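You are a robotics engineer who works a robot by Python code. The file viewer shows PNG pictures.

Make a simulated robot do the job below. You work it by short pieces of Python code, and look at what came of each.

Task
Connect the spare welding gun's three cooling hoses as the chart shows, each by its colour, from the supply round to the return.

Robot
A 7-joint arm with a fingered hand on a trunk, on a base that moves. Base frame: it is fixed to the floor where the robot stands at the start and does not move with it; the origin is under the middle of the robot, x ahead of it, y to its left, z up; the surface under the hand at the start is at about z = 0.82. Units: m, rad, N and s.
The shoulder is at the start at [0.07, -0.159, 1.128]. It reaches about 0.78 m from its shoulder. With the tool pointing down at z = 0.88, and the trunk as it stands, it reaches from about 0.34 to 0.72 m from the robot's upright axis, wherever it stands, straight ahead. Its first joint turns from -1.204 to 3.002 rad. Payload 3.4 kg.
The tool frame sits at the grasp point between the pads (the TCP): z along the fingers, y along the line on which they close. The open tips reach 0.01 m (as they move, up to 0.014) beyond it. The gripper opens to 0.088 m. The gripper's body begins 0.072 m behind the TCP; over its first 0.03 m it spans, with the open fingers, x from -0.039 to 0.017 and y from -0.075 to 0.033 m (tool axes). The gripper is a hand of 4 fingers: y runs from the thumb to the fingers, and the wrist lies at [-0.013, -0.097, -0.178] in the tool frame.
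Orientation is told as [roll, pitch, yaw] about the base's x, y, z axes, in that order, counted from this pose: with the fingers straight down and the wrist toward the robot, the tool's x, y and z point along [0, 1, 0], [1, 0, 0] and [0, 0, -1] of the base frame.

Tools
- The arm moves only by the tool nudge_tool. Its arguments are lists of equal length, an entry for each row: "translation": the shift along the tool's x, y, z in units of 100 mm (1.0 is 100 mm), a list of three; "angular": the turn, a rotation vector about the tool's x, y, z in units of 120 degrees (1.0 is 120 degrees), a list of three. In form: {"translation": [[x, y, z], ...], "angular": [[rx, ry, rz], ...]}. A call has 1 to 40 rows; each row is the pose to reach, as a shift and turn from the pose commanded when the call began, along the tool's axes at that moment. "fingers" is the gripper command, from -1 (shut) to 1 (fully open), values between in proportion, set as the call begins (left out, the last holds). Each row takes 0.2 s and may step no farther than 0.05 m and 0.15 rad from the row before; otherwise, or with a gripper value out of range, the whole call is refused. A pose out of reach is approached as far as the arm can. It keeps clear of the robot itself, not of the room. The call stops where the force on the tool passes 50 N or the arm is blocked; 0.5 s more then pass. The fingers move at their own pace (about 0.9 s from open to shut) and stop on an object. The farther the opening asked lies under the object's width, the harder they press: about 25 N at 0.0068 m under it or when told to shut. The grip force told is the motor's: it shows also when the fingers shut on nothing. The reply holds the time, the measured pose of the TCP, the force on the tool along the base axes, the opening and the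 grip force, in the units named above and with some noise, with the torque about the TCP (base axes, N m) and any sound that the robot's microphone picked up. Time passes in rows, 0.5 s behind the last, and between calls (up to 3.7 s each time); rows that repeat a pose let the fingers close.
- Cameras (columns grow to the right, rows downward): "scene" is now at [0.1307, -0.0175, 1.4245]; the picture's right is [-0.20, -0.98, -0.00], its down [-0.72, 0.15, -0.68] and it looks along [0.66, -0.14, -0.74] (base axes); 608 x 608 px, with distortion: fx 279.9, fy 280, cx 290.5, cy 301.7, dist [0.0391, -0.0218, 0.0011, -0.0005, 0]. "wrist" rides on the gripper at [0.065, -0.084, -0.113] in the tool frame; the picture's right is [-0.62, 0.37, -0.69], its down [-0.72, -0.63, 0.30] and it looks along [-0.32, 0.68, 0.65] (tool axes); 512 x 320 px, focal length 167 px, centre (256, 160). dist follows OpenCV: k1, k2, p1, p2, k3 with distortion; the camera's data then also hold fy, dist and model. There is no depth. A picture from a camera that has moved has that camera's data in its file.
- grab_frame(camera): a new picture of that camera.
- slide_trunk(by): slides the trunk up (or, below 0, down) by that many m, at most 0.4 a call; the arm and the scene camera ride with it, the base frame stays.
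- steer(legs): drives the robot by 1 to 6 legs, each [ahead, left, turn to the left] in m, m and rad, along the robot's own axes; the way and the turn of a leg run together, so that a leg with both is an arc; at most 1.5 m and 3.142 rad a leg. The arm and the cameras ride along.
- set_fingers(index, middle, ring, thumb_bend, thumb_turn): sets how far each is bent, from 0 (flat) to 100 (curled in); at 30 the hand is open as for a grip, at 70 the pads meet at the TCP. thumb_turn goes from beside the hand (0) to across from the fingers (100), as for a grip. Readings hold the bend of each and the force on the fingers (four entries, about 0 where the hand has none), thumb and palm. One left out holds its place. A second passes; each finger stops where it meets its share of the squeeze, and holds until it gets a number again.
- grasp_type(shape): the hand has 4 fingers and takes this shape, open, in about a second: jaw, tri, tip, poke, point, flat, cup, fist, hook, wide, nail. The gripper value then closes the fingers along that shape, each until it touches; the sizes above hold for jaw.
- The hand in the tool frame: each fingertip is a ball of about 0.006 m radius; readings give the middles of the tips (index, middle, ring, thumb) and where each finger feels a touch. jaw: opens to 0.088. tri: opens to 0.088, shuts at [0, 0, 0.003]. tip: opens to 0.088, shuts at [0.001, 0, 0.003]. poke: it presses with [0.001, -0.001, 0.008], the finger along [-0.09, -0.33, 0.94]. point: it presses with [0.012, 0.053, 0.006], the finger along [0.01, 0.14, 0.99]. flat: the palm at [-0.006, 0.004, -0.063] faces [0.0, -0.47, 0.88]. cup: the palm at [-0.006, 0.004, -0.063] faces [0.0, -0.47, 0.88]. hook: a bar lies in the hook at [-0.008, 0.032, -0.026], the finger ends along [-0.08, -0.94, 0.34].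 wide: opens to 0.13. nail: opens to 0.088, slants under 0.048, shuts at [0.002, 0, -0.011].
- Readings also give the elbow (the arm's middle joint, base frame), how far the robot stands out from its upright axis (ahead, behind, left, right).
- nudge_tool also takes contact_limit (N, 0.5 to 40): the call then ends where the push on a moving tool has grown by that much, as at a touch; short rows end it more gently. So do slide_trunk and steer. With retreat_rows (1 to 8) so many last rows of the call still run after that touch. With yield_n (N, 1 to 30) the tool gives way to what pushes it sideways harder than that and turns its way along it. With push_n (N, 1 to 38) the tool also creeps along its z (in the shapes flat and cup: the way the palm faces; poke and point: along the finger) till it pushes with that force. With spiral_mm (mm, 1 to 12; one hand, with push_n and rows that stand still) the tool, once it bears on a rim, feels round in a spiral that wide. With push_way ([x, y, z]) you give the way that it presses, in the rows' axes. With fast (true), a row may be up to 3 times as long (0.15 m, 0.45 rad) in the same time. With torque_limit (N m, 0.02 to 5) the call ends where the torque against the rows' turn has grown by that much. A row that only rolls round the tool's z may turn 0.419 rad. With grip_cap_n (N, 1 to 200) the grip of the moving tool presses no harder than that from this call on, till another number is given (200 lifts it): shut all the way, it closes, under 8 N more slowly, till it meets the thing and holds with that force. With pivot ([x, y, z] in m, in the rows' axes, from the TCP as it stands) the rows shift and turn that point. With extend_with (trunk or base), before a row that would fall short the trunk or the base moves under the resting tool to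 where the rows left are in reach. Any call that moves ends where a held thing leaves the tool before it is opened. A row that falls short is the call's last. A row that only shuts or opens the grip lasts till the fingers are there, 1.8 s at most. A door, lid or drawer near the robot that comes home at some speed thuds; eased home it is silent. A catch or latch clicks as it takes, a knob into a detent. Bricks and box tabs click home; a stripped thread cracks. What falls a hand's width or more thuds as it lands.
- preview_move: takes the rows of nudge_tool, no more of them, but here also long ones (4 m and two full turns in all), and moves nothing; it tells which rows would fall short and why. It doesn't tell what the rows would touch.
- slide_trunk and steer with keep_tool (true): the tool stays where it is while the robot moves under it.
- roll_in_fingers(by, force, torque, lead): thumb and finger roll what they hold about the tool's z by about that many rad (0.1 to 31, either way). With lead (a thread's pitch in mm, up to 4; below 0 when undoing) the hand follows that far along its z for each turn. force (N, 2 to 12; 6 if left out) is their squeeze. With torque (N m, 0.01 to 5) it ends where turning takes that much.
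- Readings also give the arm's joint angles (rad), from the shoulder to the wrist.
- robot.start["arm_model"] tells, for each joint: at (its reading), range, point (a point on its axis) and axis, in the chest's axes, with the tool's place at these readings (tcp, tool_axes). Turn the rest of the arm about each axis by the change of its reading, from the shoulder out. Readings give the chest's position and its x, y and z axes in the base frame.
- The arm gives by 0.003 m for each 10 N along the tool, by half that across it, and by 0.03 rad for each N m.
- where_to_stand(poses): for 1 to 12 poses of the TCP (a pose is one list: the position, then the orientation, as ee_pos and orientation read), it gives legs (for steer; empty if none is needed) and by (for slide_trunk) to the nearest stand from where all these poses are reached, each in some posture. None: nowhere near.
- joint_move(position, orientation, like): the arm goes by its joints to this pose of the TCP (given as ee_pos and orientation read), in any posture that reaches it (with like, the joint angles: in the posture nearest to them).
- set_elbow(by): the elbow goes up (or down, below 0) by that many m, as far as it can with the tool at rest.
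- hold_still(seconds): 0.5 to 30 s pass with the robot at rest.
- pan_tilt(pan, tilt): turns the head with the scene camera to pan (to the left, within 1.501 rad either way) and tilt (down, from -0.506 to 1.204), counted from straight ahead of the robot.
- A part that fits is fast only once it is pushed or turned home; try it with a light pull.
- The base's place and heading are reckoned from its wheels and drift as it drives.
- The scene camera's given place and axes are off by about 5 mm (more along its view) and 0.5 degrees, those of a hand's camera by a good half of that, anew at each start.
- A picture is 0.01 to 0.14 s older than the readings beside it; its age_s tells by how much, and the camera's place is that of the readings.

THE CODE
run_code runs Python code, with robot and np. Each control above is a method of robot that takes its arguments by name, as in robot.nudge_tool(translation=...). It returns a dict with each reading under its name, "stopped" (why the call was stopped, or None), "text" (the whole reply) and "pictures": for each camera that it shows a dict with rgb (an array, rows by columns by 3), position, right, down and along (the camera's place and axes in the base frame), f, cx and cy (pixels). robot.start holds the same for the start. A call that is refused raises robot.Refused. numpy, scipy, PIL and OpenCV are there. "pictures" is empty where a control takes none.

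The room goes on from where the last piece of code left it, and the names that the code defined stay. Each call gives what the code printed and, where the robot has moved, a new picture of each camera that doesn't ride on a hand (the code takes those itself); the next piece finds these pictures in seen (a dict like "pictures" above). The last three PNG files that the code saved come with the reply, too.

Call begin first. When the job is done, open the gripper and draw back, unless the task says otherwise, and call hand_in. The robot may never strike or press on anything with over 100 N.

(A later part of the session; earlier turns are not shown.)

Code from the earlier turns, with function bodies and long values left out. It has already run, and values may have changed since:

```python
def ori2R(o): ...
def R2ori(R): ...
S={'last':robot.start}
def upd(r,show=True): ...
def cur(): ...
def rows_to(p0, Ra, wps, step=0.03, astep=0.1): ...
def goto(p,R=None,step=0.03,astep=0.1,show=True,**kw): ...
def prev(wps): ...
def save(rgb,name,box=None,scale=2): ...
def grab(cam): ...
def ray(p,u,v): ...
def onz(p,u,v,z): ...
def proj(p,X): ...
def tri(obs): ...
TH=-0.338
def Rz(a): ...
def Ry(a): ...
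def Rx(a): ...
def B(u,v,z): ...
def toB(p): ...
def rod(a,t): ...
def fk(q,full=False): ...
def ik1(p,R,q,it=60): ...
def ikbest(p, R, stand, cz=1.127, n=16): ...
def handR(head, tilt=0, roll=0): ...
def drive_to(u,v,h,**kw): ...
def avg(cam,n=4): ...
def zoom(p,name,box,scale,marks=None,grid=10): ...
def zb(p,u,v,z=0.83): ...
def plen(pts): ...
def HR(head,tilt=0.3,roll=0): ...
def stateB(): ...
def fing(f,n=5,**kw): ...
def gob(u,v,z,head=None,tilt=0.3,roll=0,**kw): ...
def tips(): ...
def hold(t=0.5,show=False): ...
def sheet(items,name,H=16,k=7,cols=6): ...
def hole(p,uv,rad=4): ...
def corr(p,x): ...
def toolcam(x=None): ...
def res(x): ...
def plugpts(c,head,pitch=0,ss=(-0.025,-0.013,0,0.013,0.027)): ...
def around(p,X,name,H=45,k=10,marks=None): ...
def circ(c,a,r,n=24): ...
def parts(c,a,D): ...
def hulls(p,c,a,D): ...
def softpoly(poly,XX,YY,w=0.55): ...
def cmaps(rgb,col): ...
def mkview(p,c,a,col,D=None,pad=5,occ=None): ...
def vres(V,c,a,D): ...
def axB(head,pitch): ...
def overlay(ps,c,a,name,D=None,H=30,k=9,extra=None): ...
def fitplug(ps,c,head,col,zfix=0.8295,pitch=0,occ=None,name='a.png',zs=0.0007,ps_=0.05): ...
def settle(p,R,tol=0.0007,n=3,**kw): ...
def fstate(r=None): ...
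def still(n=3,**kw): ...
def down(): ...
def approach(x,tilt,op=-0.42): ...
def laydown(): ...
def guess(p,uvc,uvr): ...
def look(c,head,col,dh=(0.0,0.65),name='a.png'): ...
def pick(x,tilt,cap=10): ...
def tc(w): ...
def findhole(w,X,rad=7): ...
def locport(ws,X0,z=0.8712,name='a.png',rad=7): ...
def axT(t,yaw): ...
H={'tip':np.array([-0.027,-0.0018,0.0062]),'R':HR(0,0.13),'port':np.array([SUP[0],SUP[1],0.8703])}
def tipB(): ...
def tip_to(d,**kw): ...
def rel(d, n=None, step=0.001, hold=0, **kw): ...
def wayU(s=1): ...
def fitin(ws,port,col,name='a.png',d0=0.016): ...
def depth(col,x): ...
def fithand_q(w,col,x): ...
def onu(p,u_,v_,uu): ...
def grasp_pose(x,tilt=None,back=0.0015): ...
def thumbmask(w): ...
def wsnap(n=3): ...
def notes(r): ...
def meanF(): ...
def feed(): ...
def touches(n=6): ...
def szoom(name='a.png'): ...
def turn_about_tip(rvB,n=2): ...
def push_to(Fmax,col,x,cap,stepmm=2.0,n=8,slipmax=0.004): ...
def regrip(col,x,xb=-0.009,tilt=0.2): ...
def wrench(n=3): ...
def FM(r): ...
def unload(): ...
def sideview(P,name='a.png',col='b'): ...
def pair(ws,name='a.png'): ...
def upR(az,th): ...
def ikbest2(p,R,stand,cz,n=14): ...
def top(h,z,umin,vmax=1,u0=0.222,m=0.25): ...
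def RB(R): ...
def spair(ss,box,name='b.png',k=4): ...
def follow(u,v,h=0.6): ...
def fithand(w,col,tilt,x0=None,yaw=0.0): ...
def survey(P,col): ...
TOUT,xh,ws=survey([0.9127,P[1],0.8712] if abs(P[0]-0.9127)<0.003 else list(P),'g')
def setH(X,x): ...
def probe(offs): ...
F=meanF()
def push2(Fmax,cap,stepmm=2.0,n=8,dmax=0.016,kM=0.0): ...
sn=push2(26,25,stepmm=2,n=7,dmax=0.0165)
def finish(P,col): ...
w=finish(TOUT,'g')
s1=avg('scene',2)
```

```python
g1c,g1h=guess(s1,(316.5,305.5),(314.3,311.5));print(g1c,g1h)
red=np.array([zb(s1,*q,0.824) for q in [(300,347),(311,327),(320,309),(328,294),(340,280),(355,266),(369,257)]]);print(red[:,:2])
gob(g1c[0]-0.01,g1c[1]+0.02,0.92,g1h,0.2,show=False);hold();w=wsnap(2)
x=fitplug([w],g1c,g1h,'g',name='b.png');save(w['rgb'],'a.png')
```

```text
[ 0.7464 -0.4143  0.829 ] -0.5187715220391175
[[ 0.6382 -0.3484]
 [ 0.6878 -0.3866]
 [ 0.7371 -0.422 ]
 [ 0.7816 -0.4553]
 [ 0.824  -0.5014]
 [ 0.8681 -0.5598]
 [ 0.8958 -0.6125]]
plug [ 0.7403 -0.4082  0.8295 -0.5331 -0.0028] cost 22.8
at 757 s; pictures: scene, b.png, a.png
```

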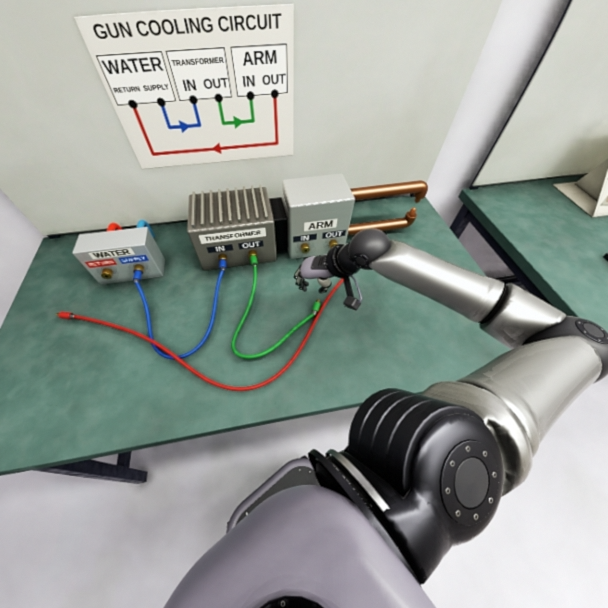

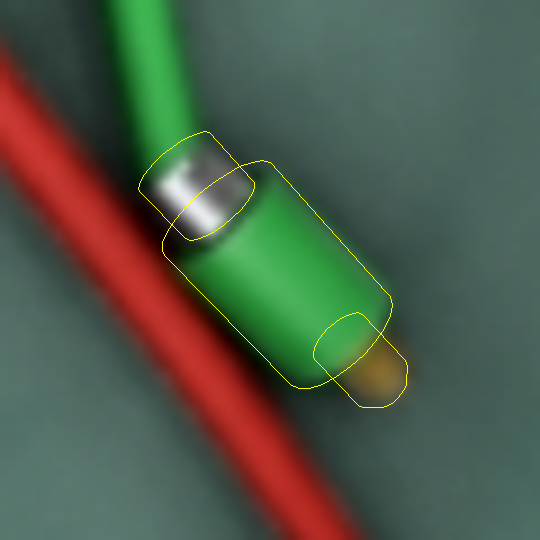

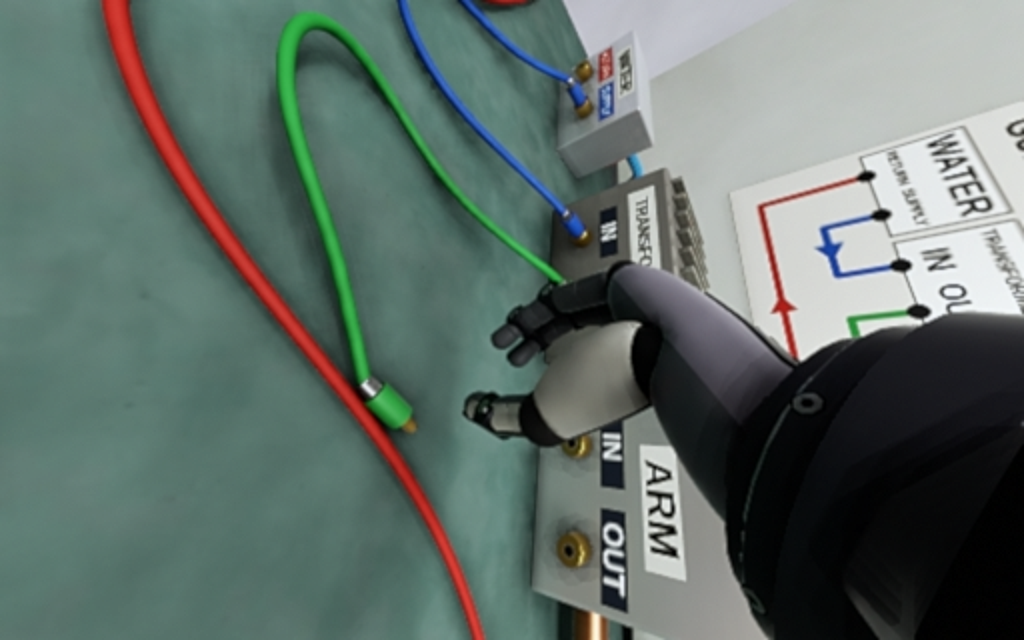

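```python
a=axB(x[3],0);l=axB(x[3]+np.pi/2,0);R=HR(-0.6,0.05)
q=B(x[0],x[1],0.832)+a*0.055+l*0.012
goto(q+[0,0,0.04],R,fingers=-0.9,show=False);goto(q+[0,0,0.008],R,step=0.008,show=False)
r=goto(q+[0,0,-0.004],R,step=0.001,contact_limit=2)
rel([0,0,0.0012],n=1)
p0=cur()[0]
r=goto(p0-l*0.06,R,step=0.004,contact_limit=5)
goto(cur()[0]+l*0.006+[0,0,0.05],R,step=0.01,show=False)
fing(-0.42,n=3)
gob(x[0]-0.01,x[1]+0.01,0.92,x[3],0.2,show=False);hold();w=wsnap(2);save(w['rgb'],'a.png')
```

```text
t 762.5 stop stopped in row 14: the force on the tool changed by as much as was asked; the commanded pose now lies on the row's line, as far along as the tool got pos [0.6084, -0.6662, 0.8304] ori [-0.049, 0.0, 0.63] F [0.9, -0.3, 0.2] T [0.04, 0.02, -0.01] w 0.0047 gf 0.0
   > stopped in row 14: the force on the tool changed by as much as was asked; the commanded pose now lies on the row's line, as far along as the tool got
  tip [ -91.7 -179.7  -48.4] F [ 0.2 -0.  -0.6] ff [0.0, 0.0, 0.1, 0.0, 0.1, 0.0] w 0.005
t 766.3 stop None pos [0.5623, -0.7048, 0.832] ori [-0.049, 0.001, 0.64] F [-0.2, 0.5, 0.6] T [0.04, -0.04, -0.01] w 0.0052 gf 0.0
t 769.2 stop None pos [0.5658, -0.7015, 0.8823] ori [-0.05, -0.001, 0.63] F [0.0, 0.5, 0.6] T [-0.05, -0.02, 0.0] w 0.0255 gf 0.0
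at 771 s; pictures: scene, a.png
```

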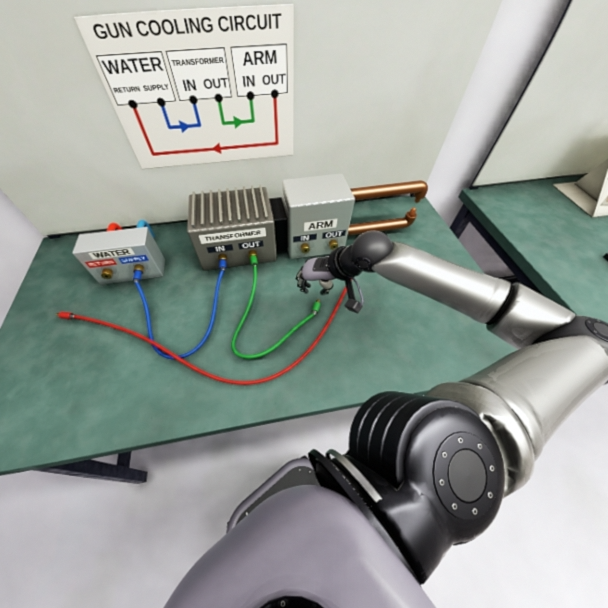

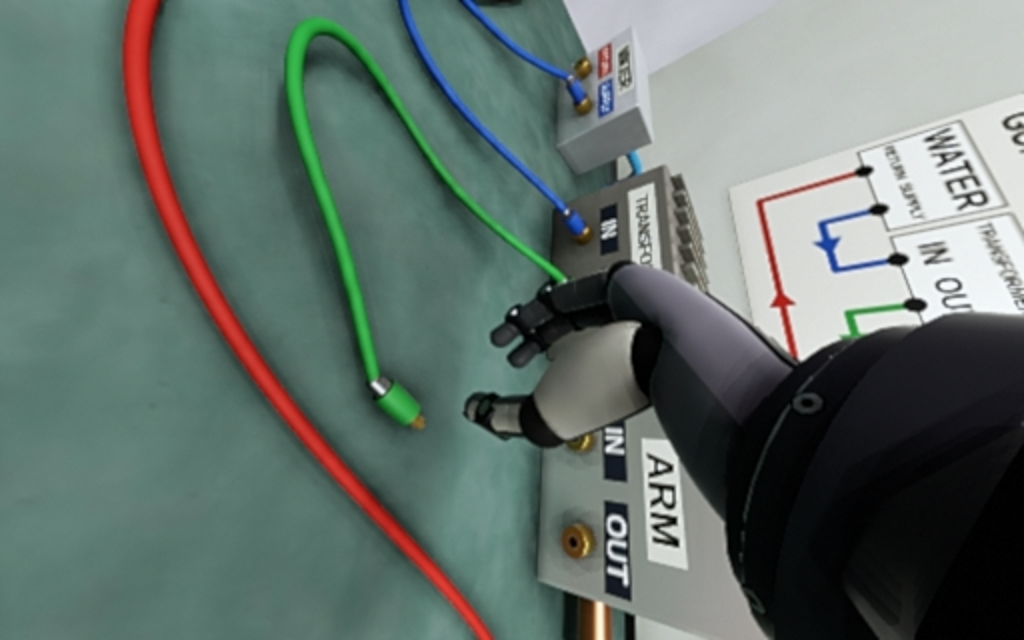

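```python
x=fitplug([w],x,x[3],'g',name=None)
xg1,ws=look(x,x[3],'g',dh=(0.6,0.0),name='c.png')
TILT=0.15
G=pick(xg1,TILT)
r=gob(0.81,-0.43,0.878,0,TILT,step=0.008,astep=0.04);hold();w=wsnap(2)
uv=proj(w,B(0.9095,-0.421,0.8712))[0];h_=hole(w,hole(w,uv,8),2);P=zb(w,*h_,0.8712);print(uv,h_,P)
AIN,xh,ws=survey(list(P),'g')
```

```text
plug [ 0.74   -0.4095  0.8294 -0.5223 -0.0209] cost 16.1
plug [ 0.7409 -0.4074  0.8278 -0.5312 -0.0102] cost 67.1
settled err [ 0.0004 -0.0013 -0.0005] 0.006
[ 0.     -0.0002  0.0064]
t 781.2 stop stopped in row 9: the force on the tool changed by as much as was asked; the commanded pose now lies on the row's line, as far along as the tool got pos [0.5632, -0.6271, 0.8304] ori [-0.148, -0.005, 0.705] F [-1.3, 0.0, 1.7] T [0.02, 0.0, 0.02] w 0.0261 gf 0.1
   > stopped in row 9: the force on the tool changed by as much as was asked; the commanded pose now lies on the row's line, as far along as the tool got
[ 0.0003  0.002  -0.0006] [0.826  0.8276 0.8789 0.8284]
t 782.3 stop None pos [0.5631, -0.6272, 0.8309] ori [-0.15, -0.007, 0.706] F [0.1, 0.2, 3.8] T [0.04, -0.03, 0.05] w 0.0251 gf 0.1
t 784.7 stop None pos [0.5631, -0.6272, 0.8309] ori [-0.15, -0.005, 0.702] F [0.4, -0.4, 3.3] T [0.07, 0.0, -0.05] w 0.0112 gf 10.4
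   tips [[0.0068, 0.0098, 0.0041], [-0.0079, 0.0109, 0.0029], [-0.0203, -0.0042, -0.0546], [0.0004, -0.0143, 0.0013]] ff [8.9, 4.6, 0.0, 0.0, 10.0, 0.1]
in hand {'c': array([-0.0022, -0.0012,  0.0033]), 'a': array([-0.9888, -0.0004,  0.1494]), 'tilt': 0.15}
t 787.8 stop None pos [0.5618, -0.6266, 0.8777] ori [-0.15, 0.003, 0.704] F [0.3, -0.4, 0.1] T [0.01, -0.02, 0.0] w 0.0112 gf 9.9
   tips [[0.0083, 0.0099, 0.0037], [-0.0079, 0.0109, 0.0029], [-0.0203, -0.0042, -0.0546], [0.0004, -0.0143, 0.0013]] ff [5.1, 4.5, 0.0, 0.0, 9.8, 0.0]
t 791.1 stop None pos [0.6228, -0.6747, 0.8766] ori [-0.153, -0.006, 1.232] F [-1.1, 0.0, -0.7] T [0.01, 0.01, -0.02] w 0.0113 gf 9.9
   B [ 0.8113 -0.43    0.8766]
[289.3478 234.7978] [289.8008 229.67  ] [ 0.9076 -0.4151  0.8712]
port [ 0.9078 -0.4158  0.8711] [-0.  -0.5 -0.5 -0.4  0.2  1.1  0.4 -0.4 -0.1]
touch [[0.0066, 0.0063, 0.0029], [-0.0077, 0.0074, 0.003], [-0.0, -0.0096, 0.0026]] yaw 0.079 pitch 0.006
hand fit [-0.0005 -0.0022  0.003   0.2472  0.0738] tip [-0.0247 -0.0004  0.0091] cost 13.5
hand fit [-0.0005 -0.0021  0.003   0.2346  0.0743] tip [-0.0248 -0.0003  0.0088] cost 12.0
hand fit [-0.0006 -0.0023  0.003   0.2376  0.074 ] tip [-0.0248 -0.0005  0.0089] cost 12.6
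   tips [[0.0083, 0.0109, 0.0029], [-0.0067, 0.0115, 0.0033], [-0.0203, -0.0042, -0.0546], [-0.0005, -0.0132, 0.0017]] ff [5.3, 4.5, 0.1, 0.0, 9.6, 0.0]
at 804 s; pictures: scene, c.png, a.png, b.png
```

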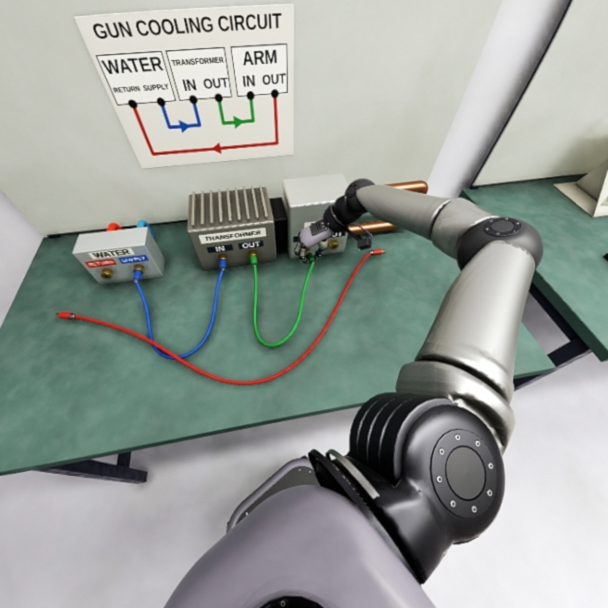

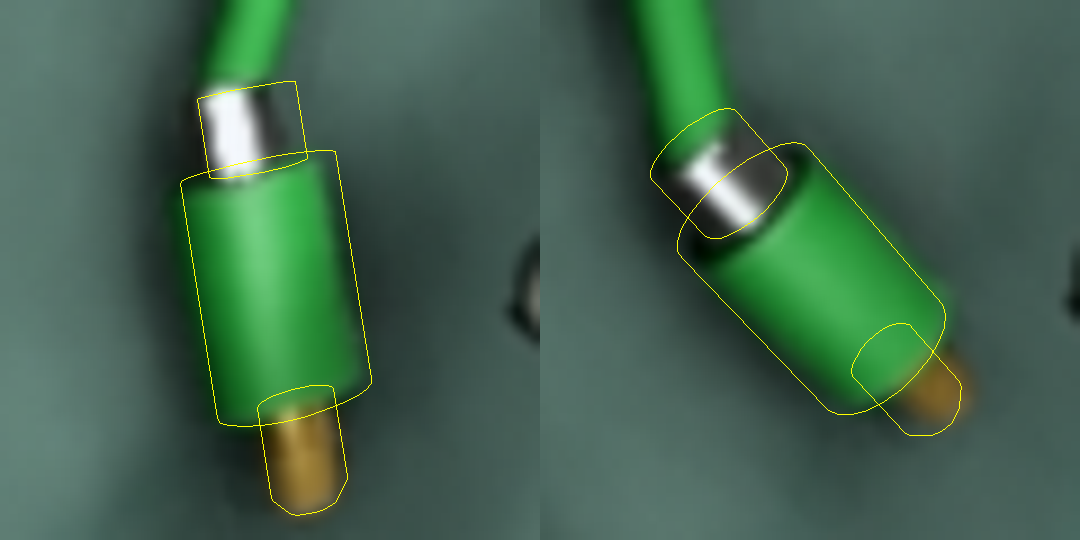

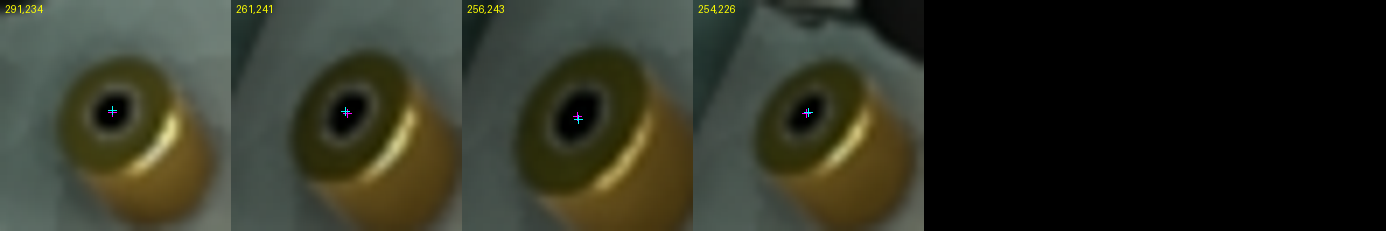

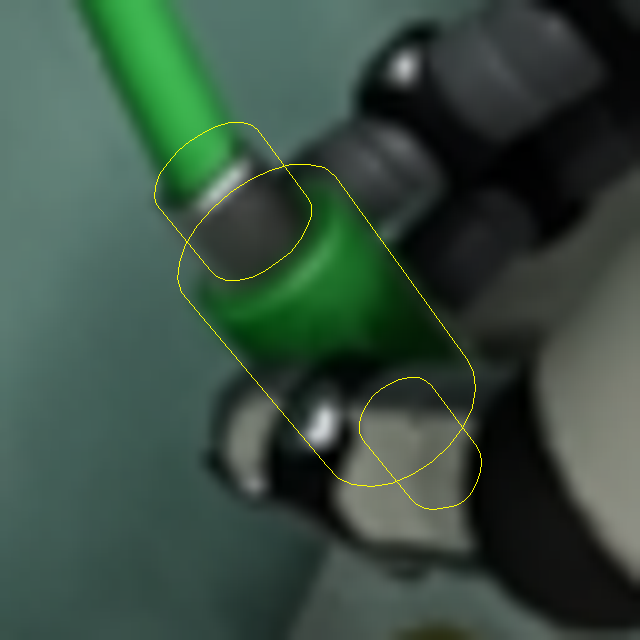

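```python
xh=np.array([-0.0015,-0.0013,0.0037,0.2,0.045])
setH(AIN,xh);print(H['tip'])
tip_to([-0.025,0,0],step=0.008);tip_to([-0.007,0,0],step=0.004)
ok=probe([(0,0),(-0.0015,0.0015),(0.0015,-0.0015),(-0.0015,-0.0015)]);print(ok)
```

```text
[-0.026  -0.0002  0.0087]
  tip [-24.2   0.2  -0.5] F [ 0.  -0.3  0.3] ff [5.4, 3.8, 0.1, 0.1, 9.2, 0.0] stop False
  tip [-7.4  0.6 -0.5] F [-0.2 -0.6 -0.9] ff [5.3, 4.0, 0.0, 0.1, 9.2, 0.0] stop False
   > stopped in row 14: the force on the tool changed by as much as was asked; the commanded pose now lies on the row's line, as far along as the tool got
  tip [2.5 0.6 1.2] F [-1.7  0.  -0.8] ff [5.3, 4.2, 0.0, 0.0, 9.0, 0.0] w 0.0113
   mean F [-2.   0.2 -0.4] depth 2.5
  tip [-4.   0.8  0.4] F [ 0.4  0.4 -0.7] ff [5.0, 4.6, 0.1, 0.0, 9.5, 0.1] w 0.0112
  tip [-5.2 -0.5  1.2] F [ 0.4  0.6 -0.3] ff [4.9, 4.5, 0.0, 0.1, 9.5, 0.0] w 0.0112
   > stopped in row 10: the force on the tool changed by as much as was asked; the commanded pose now lies on the row's line, as far along as the tool got
  tip [ 1.5 -1.3 -0.6] F [-1.3  0.3 -0.7] ff [5.0, 4.7, 0.0, 0.0, 9.5, 0.0] w 0.0112
   mean F [-1.7  0.4 -0.2] depth 1.5
  tip [-4.7  0.2  0.4] F [-0.1  0.7 -0.2] ff [5.3, 4.1, 0.0, 0.0, 9.4, 0.0] w 0.0112
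  tip [-3.7 -0.1 -0.4] F [-0.3  0.8 -1. ] ff [5.4, 4.1, 0.0, 0.0, 9.5, 0.0] w 0.0112
   > stopped in row 10: the force on the tool changed by as much as was asked; the commanded pose now lies on the row's line, as far along as the tool got
  tip [ 2.1 -1.2 -0.1] F [-1.3  0.6  0. ] ff [4.8, 5.1, 0.1, 0.1, 9.4, 0.0] w 0.0121
   mean F [-1.6  0.4 -0. ] depth 2.0
  tip [-4.2  0.6  0. ] F [0.5 0.8 0.2] ff [5.4, 3.9, 0.0, 0.1, 9.3, 0.0] w 0.0123
  tip [-4.3 -0.2 -1.8] F [-0.2 -0.2 -1.6] ff [5.4, 3.9, 0.0, 0.0, 9.3, 0.0] w 0.0123
   > stopped in row 10: the force on the tool changed by as much as was asked; the commanded pose now lies on the row's line, as far along as the tool got
  tip [ 2.  -1.2 -1.2] F [-2.6 -0.1  0. ] ff [5.2, 4.2, 0.0, 0.0, 9.2, 0.1] w 0.0114
   mean F [-2.3  0.3 -0.2] depth 1.9
False
at 825 s; pictures: scene
```

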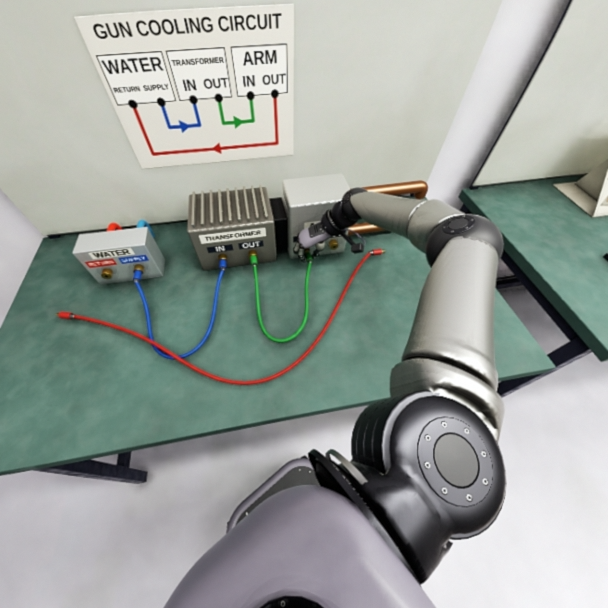

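```python
for d in ([0,0.003,0],[0,0.0015,0],[0,-0.002,0.003],[0,0,0.002]):
    rel(d,n=3,hold=2);print('    ',meanF().round(1))
s2=szoom('a.png');w=wsnap(2);pair([w],'b.png')
```

```text
tip [ 2.9  1.3 -1. ] F [-2.  -0.4  0. ] ff [4.8, 4.2, 0.0, 0.1, 9.4, 0.0] w 0.0109
     [-0.3  0.  -0.1]
  tip [ 2.7  3.3 -2.1] F [-1.3 -1.1  0.1] ff [5.4, 3.4, 0.1, 0.1, 9.7, 0.1] w 0.0108
     [-0.2 -1.  -0.2]
  tip [2.6 1.1 0.4] F [-0.7 -0.5 -0.9] ff [5.1, 4.1, 0.0, 0.0, 9.1, 0.0] w 0.0112
     [-0.4  0.3 -1.1]
  tip [1.7 2.1 1.8] F [-1.5 -0.3 -1.2] ff [5.2, 3.3, 0.0, 0.1, 9.0, 0.0] w 0.0111
     [-0.6 -0.2 -1.2]
at 831 s; pictures: scene, a.png, b.png
```

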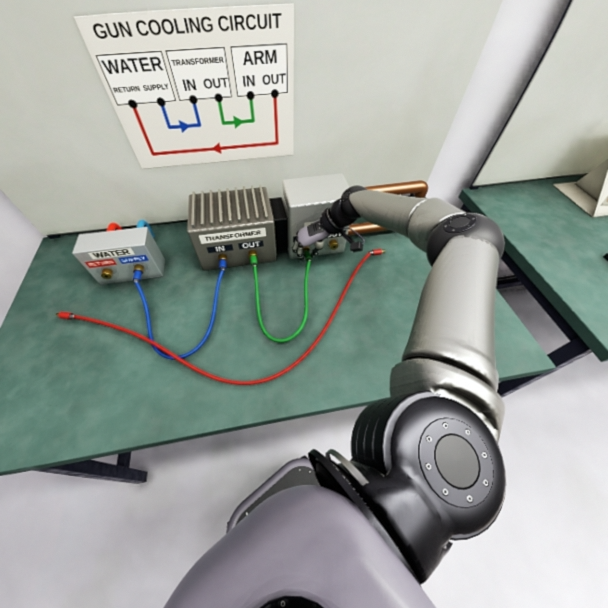

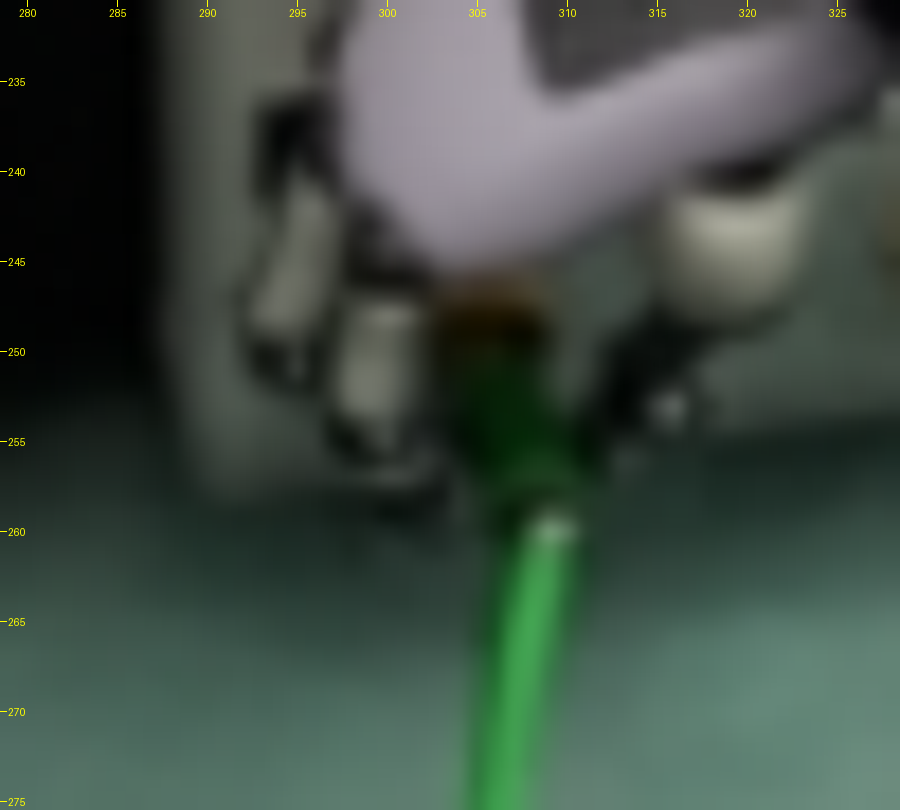

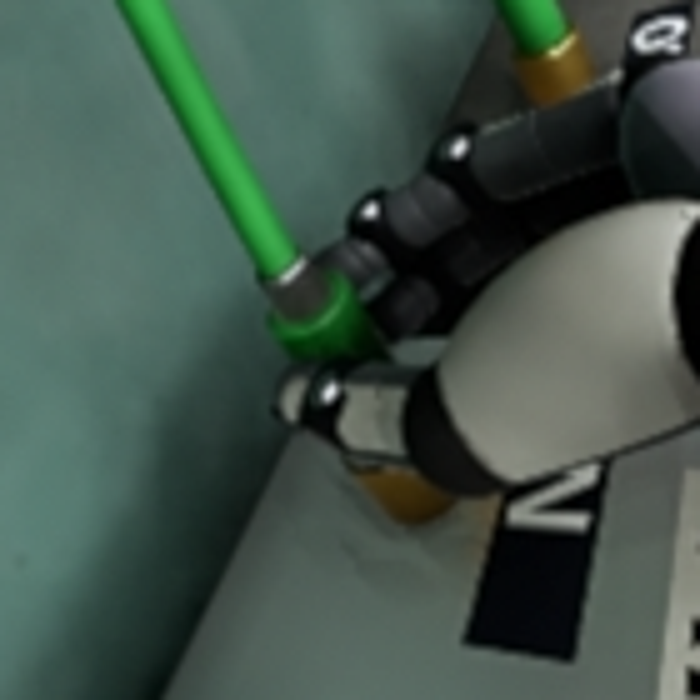

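```python
rel([0,-0.001,-0.002],n=2,hold=1)
r=rel([0.012,0,0],step=0.001,contact_limit=7);F=meanF();print(F.round(1));FM(S['last'])
if tipB()[0]>0.0055:
    sn=push2(12,19,dmax=0.013)
    if not sn: sn=push2(26,25,stepmm=2,n=7,dmax=0.0155)
    print(sn);fstate()
w=wsnap(2);pair([w])
```

```text
tip [2.2 0.9 2.1] F [ 0.4 -0.8 -1.3] ff [5.1, 4.1, 0.0, 0.1, 8.9, 0.0] w 0.0111
   > stopped in row 12: the force on the tool changed by as much as was asked; the commanded pose now lies on the row's line, as far along as the tool got
  tip [9.2 1.2 1.2] F [-3.9 -0.  -1. ] ff [5.4, 3.8, 0.0, 0.0, 9.4, 0.0] w 0.0118
[-4.1 -0.6 -0.6]
     M [ 0.   -0.01  0.02]
     M [ 0.   -0.01  0.02]
  tip [9.5 0.4 2.2] F [-4.7 -0.5 -0.1] ff [10.0, 8.1, 0.1, 0.0, 18.0, 0.0] w 0.0094
     M [-0.02 -0.04  0.03]
  tip [10.1  0.2  2.2] F [-9.8  0.9  1.2] ff [10.4, 8.5, 0.0, 0.0, 17.7, 0.0] w 0.0095
     M [-0.04 -0.03  0.05]
  tip [9.7 2.2 2. ] F [-12.1   1.3  -0.6] ff [10.7, 7.7, 0.0, 0.0, 17.8, 0.0] w 0.01
     M [-0.03 -0.02  0.02]
     M [-0.03 -0.02  0.02]
  tip [13.1  1.2  2.4] F [-12.6   1.7  -0.7] ff [13.7, 11.6, 0.0, 0.1, 22.8, 0.0] w 0.0099
     M [-0.04 -0.01  0.04]
  tip [13.   1.4  2.3] F [-16.3  -0.6  -0.5] ff [12.8, 11.2, 0.0, 0.0, 23.0, 0.0] w 0.0092
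     M [ 0.01 -0.06  0.09]
  tip [11.7  2.7  0.6] F [-21.5   2.9  -3.2] ff [11.9, 27.1, 0.1, 0.0, 25.1, 0.0] w 0.0106
     M [-0.05 -0.07  0.37]
  tip [12.4  2.9  0.5] F [-24.    1.6  -0.7] ff [11.9, 26.2, 0.0, 0.0, 25.3, 0.1] w 0.0105
     M [ 0.   -0.03  0.37]
  tip [12.7  3.2  0.3] F [-26.7   0.9  -1.4] ff [11.5, 29.5, 0.1, 0.0, 25.6, 0.0] w 0.0105
     M [-0.   -0.04  0.42]
False
   tips [[0.0047, 0.0099, 0.0028], [-0.0113, 0.0093, 0.0018], [-0.0203, -0.0042, -0.0546], [0.0035, -0.0123, 0.0016]] ff [11.5, 29.5, 0.1, 0.0, 25.6, 0.0]
at 845 s; pictures: scene, a.png
```

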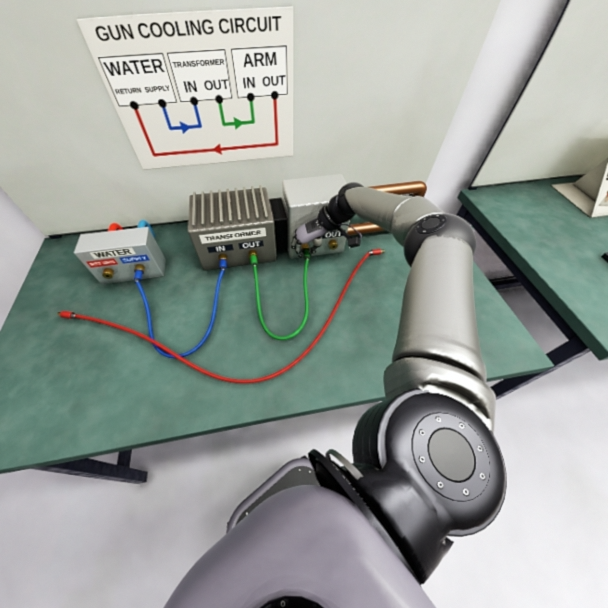

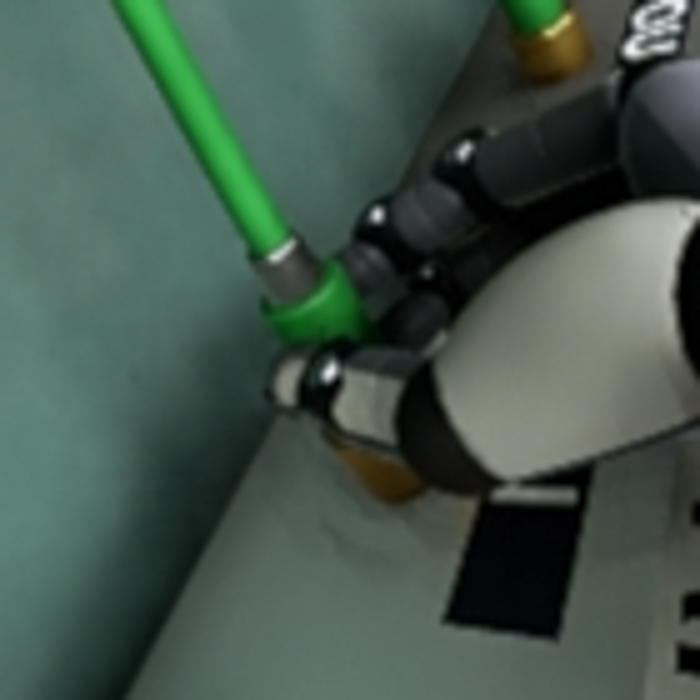

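```python
unload()
r=fing(-0.45,n=3)
def regrip2(xb=-0.006,tilt=0.2,gap=0.0028):
    Rn=HR(0,tilt);cb=np.array([H['port'][0]-0.013-gap,H['port'][1]+0.0005,0.8703])
    pn=B(*cb)-Rn@np.array([xb,-0.0005,0.0028+(-xb)*np.tan(tilt)])
    goto(pn,Rn,step=0.003,astep=0.03,show=False);settle(pn,Rn,n=1)
    w0=wsnap(2)
    r=still(6,fingers=-1,grip_cap_n=22);fstate();w=wsnap(2);pair([w0,w])
    H['tip']=np.array([xb,-0.0005,0.003])+axT(tilt,0)*0.025;H['R']=Rn;print(tipB())
regrip2()
```

```text
tip [11.9  2.1  0.3] F [-6.5  0.4 -1.4] ff [12.1, 15.2, 0.0, 0.0, 24.9, 0.1] w 0.0104
  tip [11.4  2.   0.3] F [-1.4  1.4  1.6] ff [12.4, 14.4, 0.1, 0.0, 24.7, 0.0] w 0.0105
t 848.9 stop None pos [0.7044, -0.684, 0.8724] ori [-0.199, -0.007, 1.186] F [0.4, -0.2, 0.4] T [0.0, 0.0, 0.0] w 0.0241 gf 0.2
settled err [ 0.0003  0.0001 -0.0009] 0.005
t 853.4 stop None pos [0.697, -0.6842, 0.8725] ori [-0.194, -0.002, 1.239] F [-1.0, 1.4, -1.1] T [-0.01, 0.05, 0.02] w 0.0064 gf 22.1
   tips [[0.0098, 0.0074, 0.0036], [-0.0093, 0.0127, 0.0036], [-0.0211, -0.0035, -0.0551], [-0.0011, -0.0116, 0.0023]] ff [9.7, 11.7, 0.1, 0.1, 23.2, 0.0]
[0.0081 0.0011 0.0003]
at 854 s; pictures: scene, a.png
```

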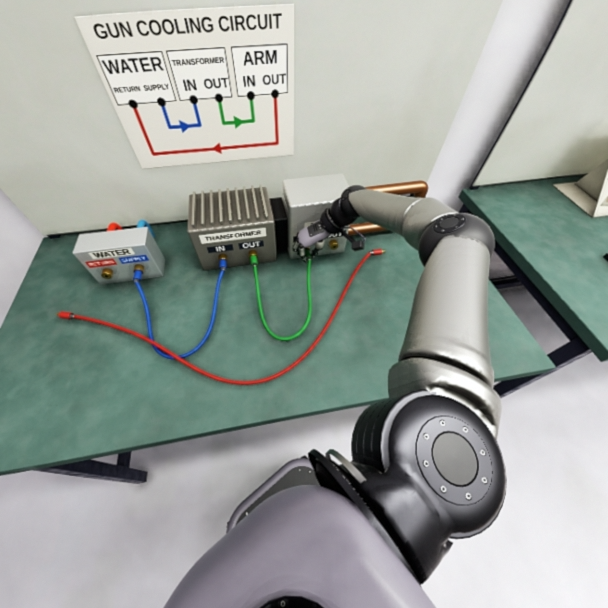

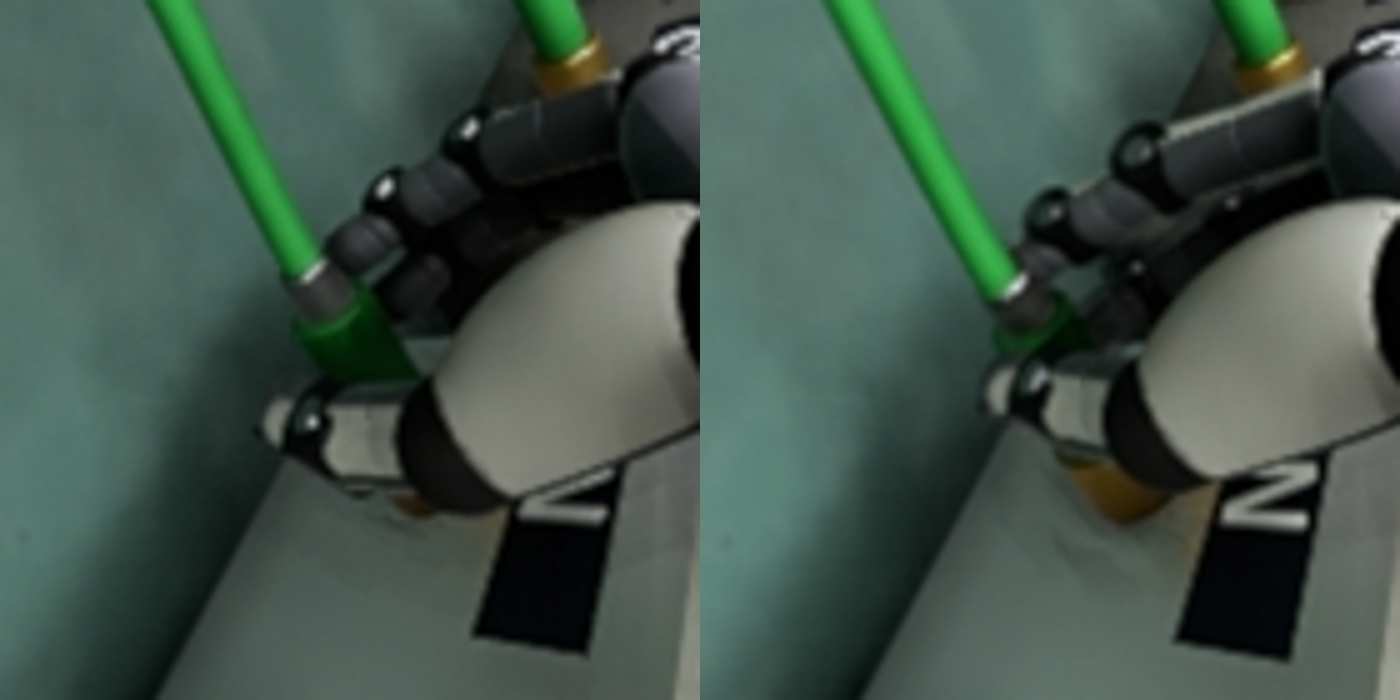

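```python
def push3(Fmax=28,n=14):
    F,M=FM(S['last'])
    for i in range(n):
        dv=float(np.clip(-0.008*(M[2]-0.04),-.0015,.0008));dz=np.clip((F[2]+0.2)/5000,-.0005,.0005)
        if F[1]>9: dv=max(dv,0)
        r=rel([0.002 if F[0]>-Fmax else 0,dv,dz],step=0.001,hold=2,grip_cap_n=25,fingers=-1);F,M=FM(r)
        if 'snap' in r['text']: return True
        if tipB()[0]>0.02:break
    return False
sn=push3();print(sn);fstate();w=wsnap(2);pair([w])
```

```text
M [-0.03  0.01 -0.01]
  tip [9.2 0.7 0.6] F [-3.7 -1.6  2.2] ff [11.3, 14.7, 0.0, 0.0, 26.0, 0.1] w 0.0047
     M [0.01 0.02 0.02]
  tip [9.5 1.1 0.7] F [-5.8 -1.5 -0.5] ff [12.1, 14.5, 0.1, 0.1, 25.6, 0.0] w 0.0047
     M [ 0.03 -0.08  0.03]
  tip [10.5  0.1  0.5] F [-9.9  1.2  0.3] ff [13.6, 15.0, 0.1, 0.1, 25.0, 0.0] w 0.005
     M [-0.01 -0.01 -0.02]
  tip [11.8  1.7  0.5] F [-11.1  -0.3  -0.4] ff [14.3, 14.2, 0.0, 0.1, 24.8, 0.0] w 0.005
     M [-0.    0.    0.07]
  tip [11.3  2.8  1.3] F [-16.7   0.8  -0.9] ff [15.5, 14.9, 0.0, 0.0, 24.6, 0.0] w 0.005
     M [ 0.03 -0.02  0.08]
   > heard: snap
  tip [16.3  1.3  0.3] F [-12.1   0.9  -0.5] ff [14.5, 15.0, 0.0, 0.0, 24.6, 0.0] w 0.0048
     M [ 0.03 -0.02  0.03]
True
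   tips [[0.012, 0.0076, 0.0047], [-0.0066, 0.0105, 0.0042], [-0.0211, -0.0035, -0.0551], [0.0031, -0.0116, 0.0018]] ff [14.5, 15.0, 0.0, 0.0, 24.6, 0.0]
at 860 s; pictures: scene, a.png
```

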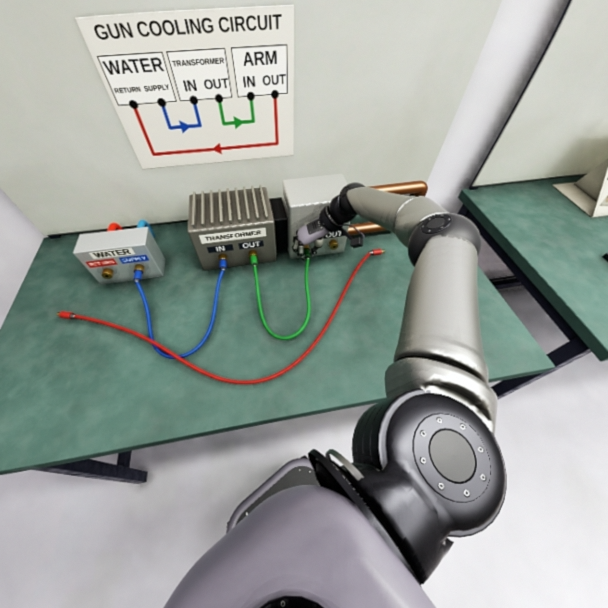

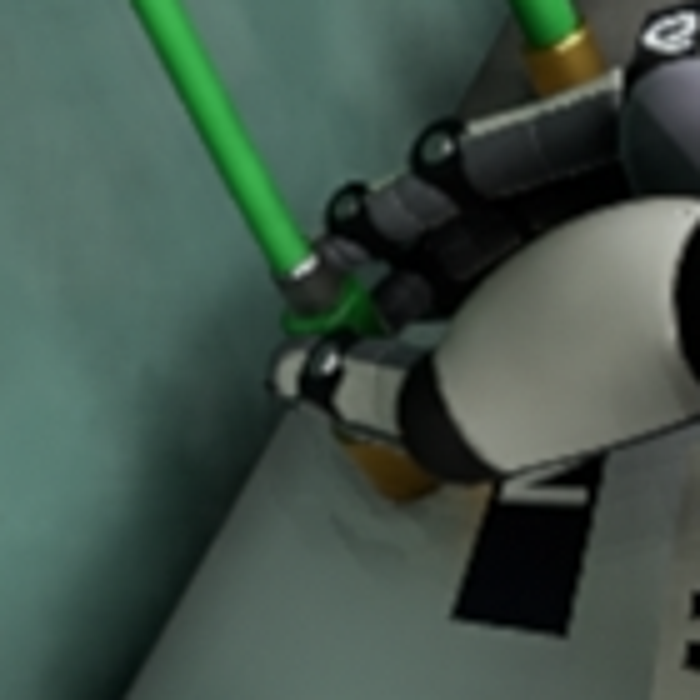

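```python
def sideview(P,name='a.png',col='b'):
    gob(P[0]-0.06,P[1]+0.02,0.925,0.3,0.3,show=False)
    gob(P[0]-0.06,P[1]+0.035,0.925,0.72,0.32,show=False);hold();w3=wsnap()
    x=fitin([w3],P,col,name=None);around(w3,B(*P),name,H=45,k=9);return w3
w=finish(AIN,'g')
gob(0.78,-0.42,0.97,0.2,0.25,show=False)
gob(0.72,-0.45,1.0,-0.6,0.2,show=False)
r=drive_to(0.225,-0.45,0.4)
s1=avg('scene',2);zoom(s1,'b.png',(200,180,440,380),5)
```

```text
tip [15.   1.1  1.4] F [-2.7 -0.7  1.8] ff [12.6, 14.6, 0.1, 0.0, 26.1, 0.0] w 0.0048
  tip [14.7  1.   1.4] F [ 2.  -0.3  0.8] ff [12.4, 14.9, 0.1, 0.0, 26.1, 0.0] w 0.0047
  tip [10.5  0.6  0.6] F [3.6 0.4 0.7] ff [9.8, 10.3, 0.0, 0.0, 17.6, 0.0] w 0.004
  tip [10.7  0.7  0.8] F [ 1.1  0.2 -0.1] ff [10.3, 10.0, 0.0, 0.0, 17.6, 0.0] w 0.004
t 866.2 stop None pos [0.6988, -0.6867, 0.8733] ori [-0.196, -0.001, 1.235] F [0.1, 0.3, -0.1] T [0.01, -0.04, 0.01] w 0.0248 gf 0.0
  tip [-5.2  0.9 45.2] F [-0.8  0.4  0.7] ff [0.0, 0.1, 0.0, 0.1, 0.0, 0.1] w 0.0248
seated plug [ 0.8963 -0.4133  0.8711 -0.0501  0.0122] barrel centre to mouth mm 11.5
t 878.4 stop None pos [0.4508, -0.8537, 1.0008] ori [-0.2, 0.001, 0.558] F [0.1, 0.0, 0.4] T [0.0, -0.03, 0.04] w 0.0248 gf 0.0
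stand [ 0.23  -0.449] 0.391
at 878 s; pictures: scene, a.png, b.png
```

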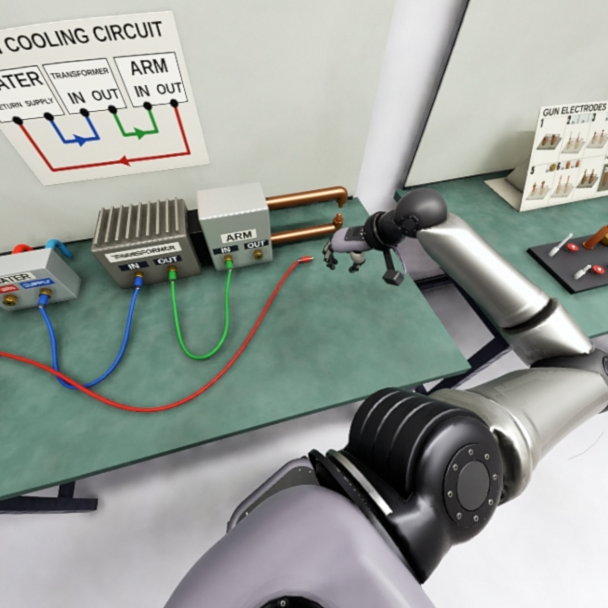

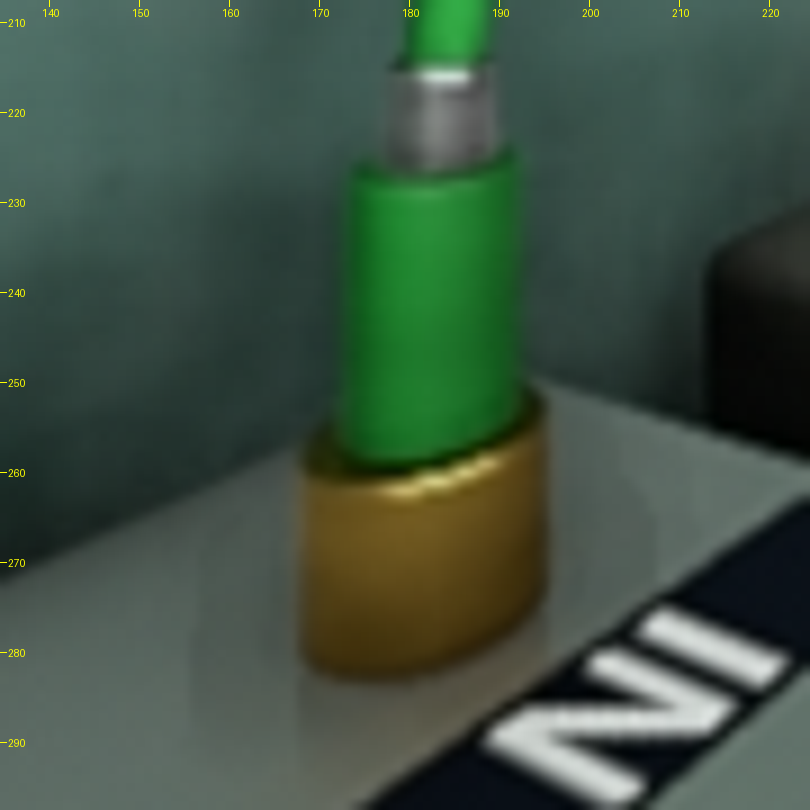

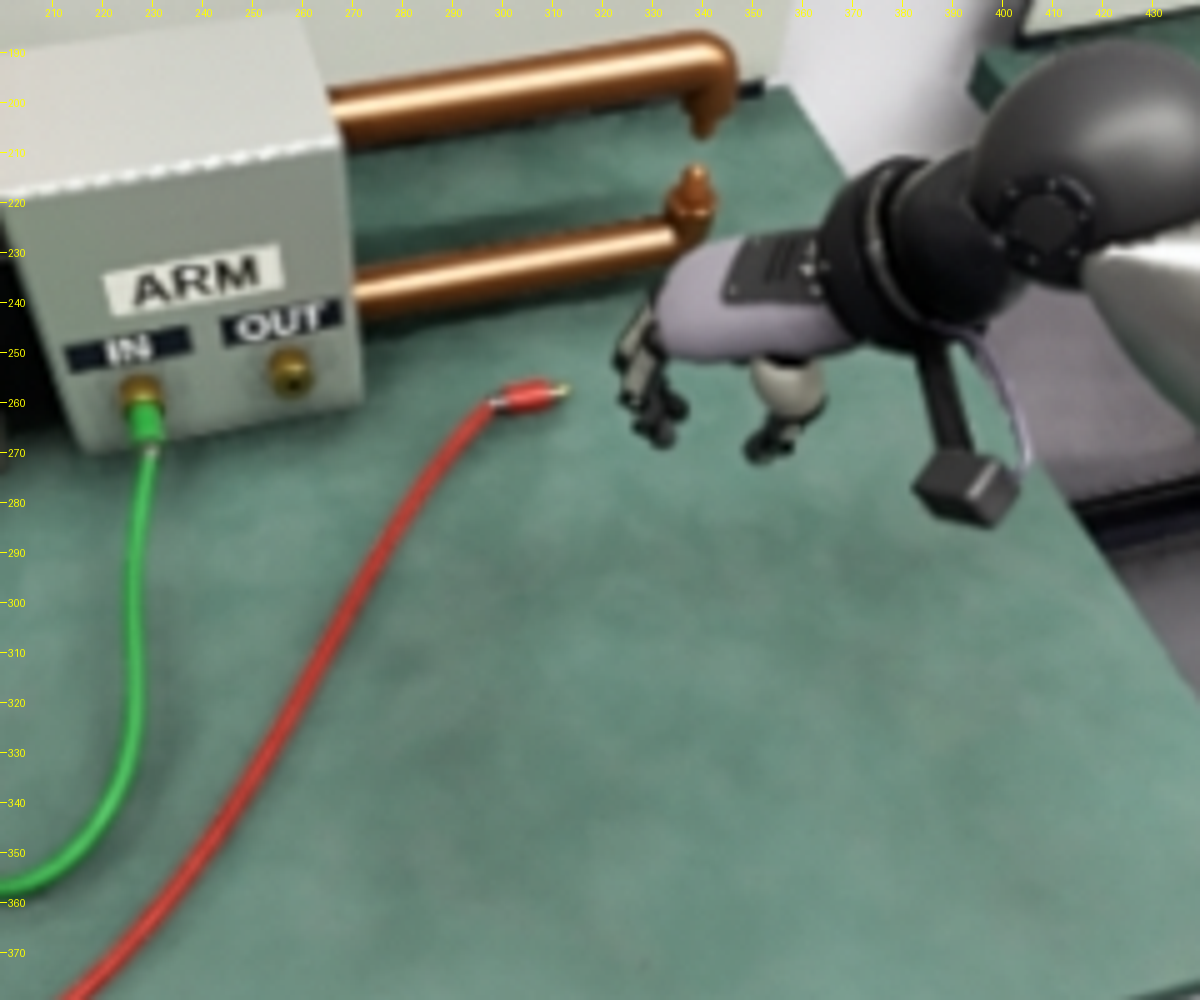

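```python
rAc,rAh=guess(s1,(305,258.7),(299,260.2));print(rAc,rAh, 'copper',onz(s1,305,233,0.87)@Rz(TH),onz(s1,305,196,0.97)@Rz(TH))
def survey0(P):
    r=gob(*(np.array(P)+[-0.10,-0.012,0.03]),0,0.15,show=False);hold();w=wsnap(2)
    uv=proj(w,B(*P))[0];h_=hole(w,hole(w,uv,9),2);P=zb(w,*h_,0.8712);print(P)
    ws=[w]
    for d in [(-0.10,-0.012,0.008),(-0.072,0.017,0.024),(-0.055,0.027,0.016),(-0.062,0.008,0.036)]:
        r=gob(*(np.array(P)+d),0,0.15,step=0.01,show=False);hold();ws.append(wsnap())
    return locport(ws,P)
AOUT=survey0([0.9078,-0.4958,0.8712])
gob(0.82,-0.58,0.95,-0.7,0.2,show=False)
prev([(B(0.88,-0.63,0.92),HR(-1.3,0.2)),(B(0.92,-0.63,0.878),HR(-0.9,0.2)),(B(0.92,-0.645,0.878),HR(rAh,0.2)),(B(0.9,-0.645,0.83),HR(rAh,0.15))])
```

```text
[ 0.9095 -0.6426  0.829 ] -1.5003061502038748 copper [ 0.974  -0.6599  0.87  ] [ 1.0104 -0.6663  0.97  ]
[ 0.9073 -0.5039  0.8712]
port [ 0.9086 -0.5027  0.8713] [ 1.7 -0.4 -0.8  1.4 -0.8  0.9  0.2 -1.4 -0.3 -0.3  0.1]
every row is in reach
fingertips at the last pose, as now bent (base frame): [[0.656, -0.906, 0.826], [0.653, -0.92, 0.827], [0.627, -0.919, 0.879], [0.617, -0.903, 0.827]]
at 889 s; pictures: scene, a.png
```

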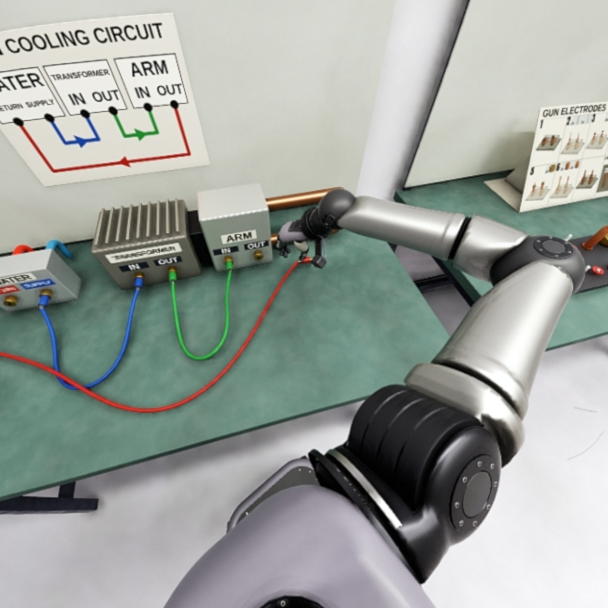

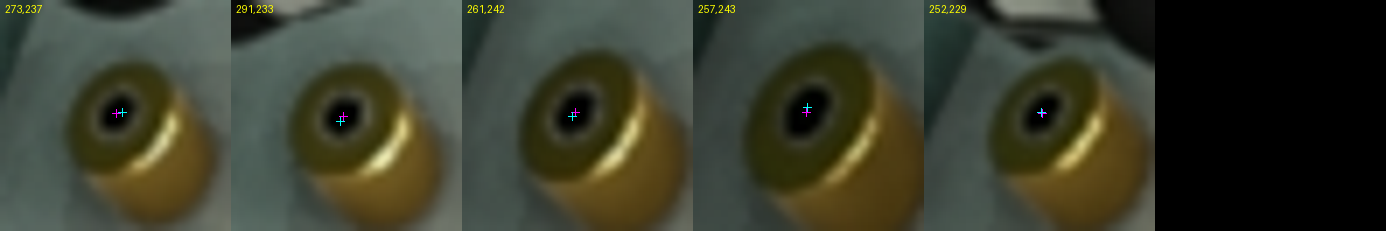

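```python
gob(0.89,-0.635,0.925,-1.0,0.2,show=False);hold();w1=wsnap()
gob(0.895,-0.64,0.915,-1.5,0.2,show=False);hold();w2=wsnap()
xrA=fitplug([w1,w2],rAc,rAh,'r',name='a.png')
zoom(w2,'b.png',(100,0,400,320),3,marks=proj(w2,[B(uu,-0.65,zz) for uu in (0.96,0.98,1.0,1.02) for zz in (0.87,)]),grid=20)
zoom(w1,'c.png',(100,0,400,320),3,grid=20)
```

```text
plug [ 0.9049 -0.6386  0.829  -1.4622 -0.0601] cost 46.2
at 894 s; pictures: scene, a.png, b.png, c.png
```

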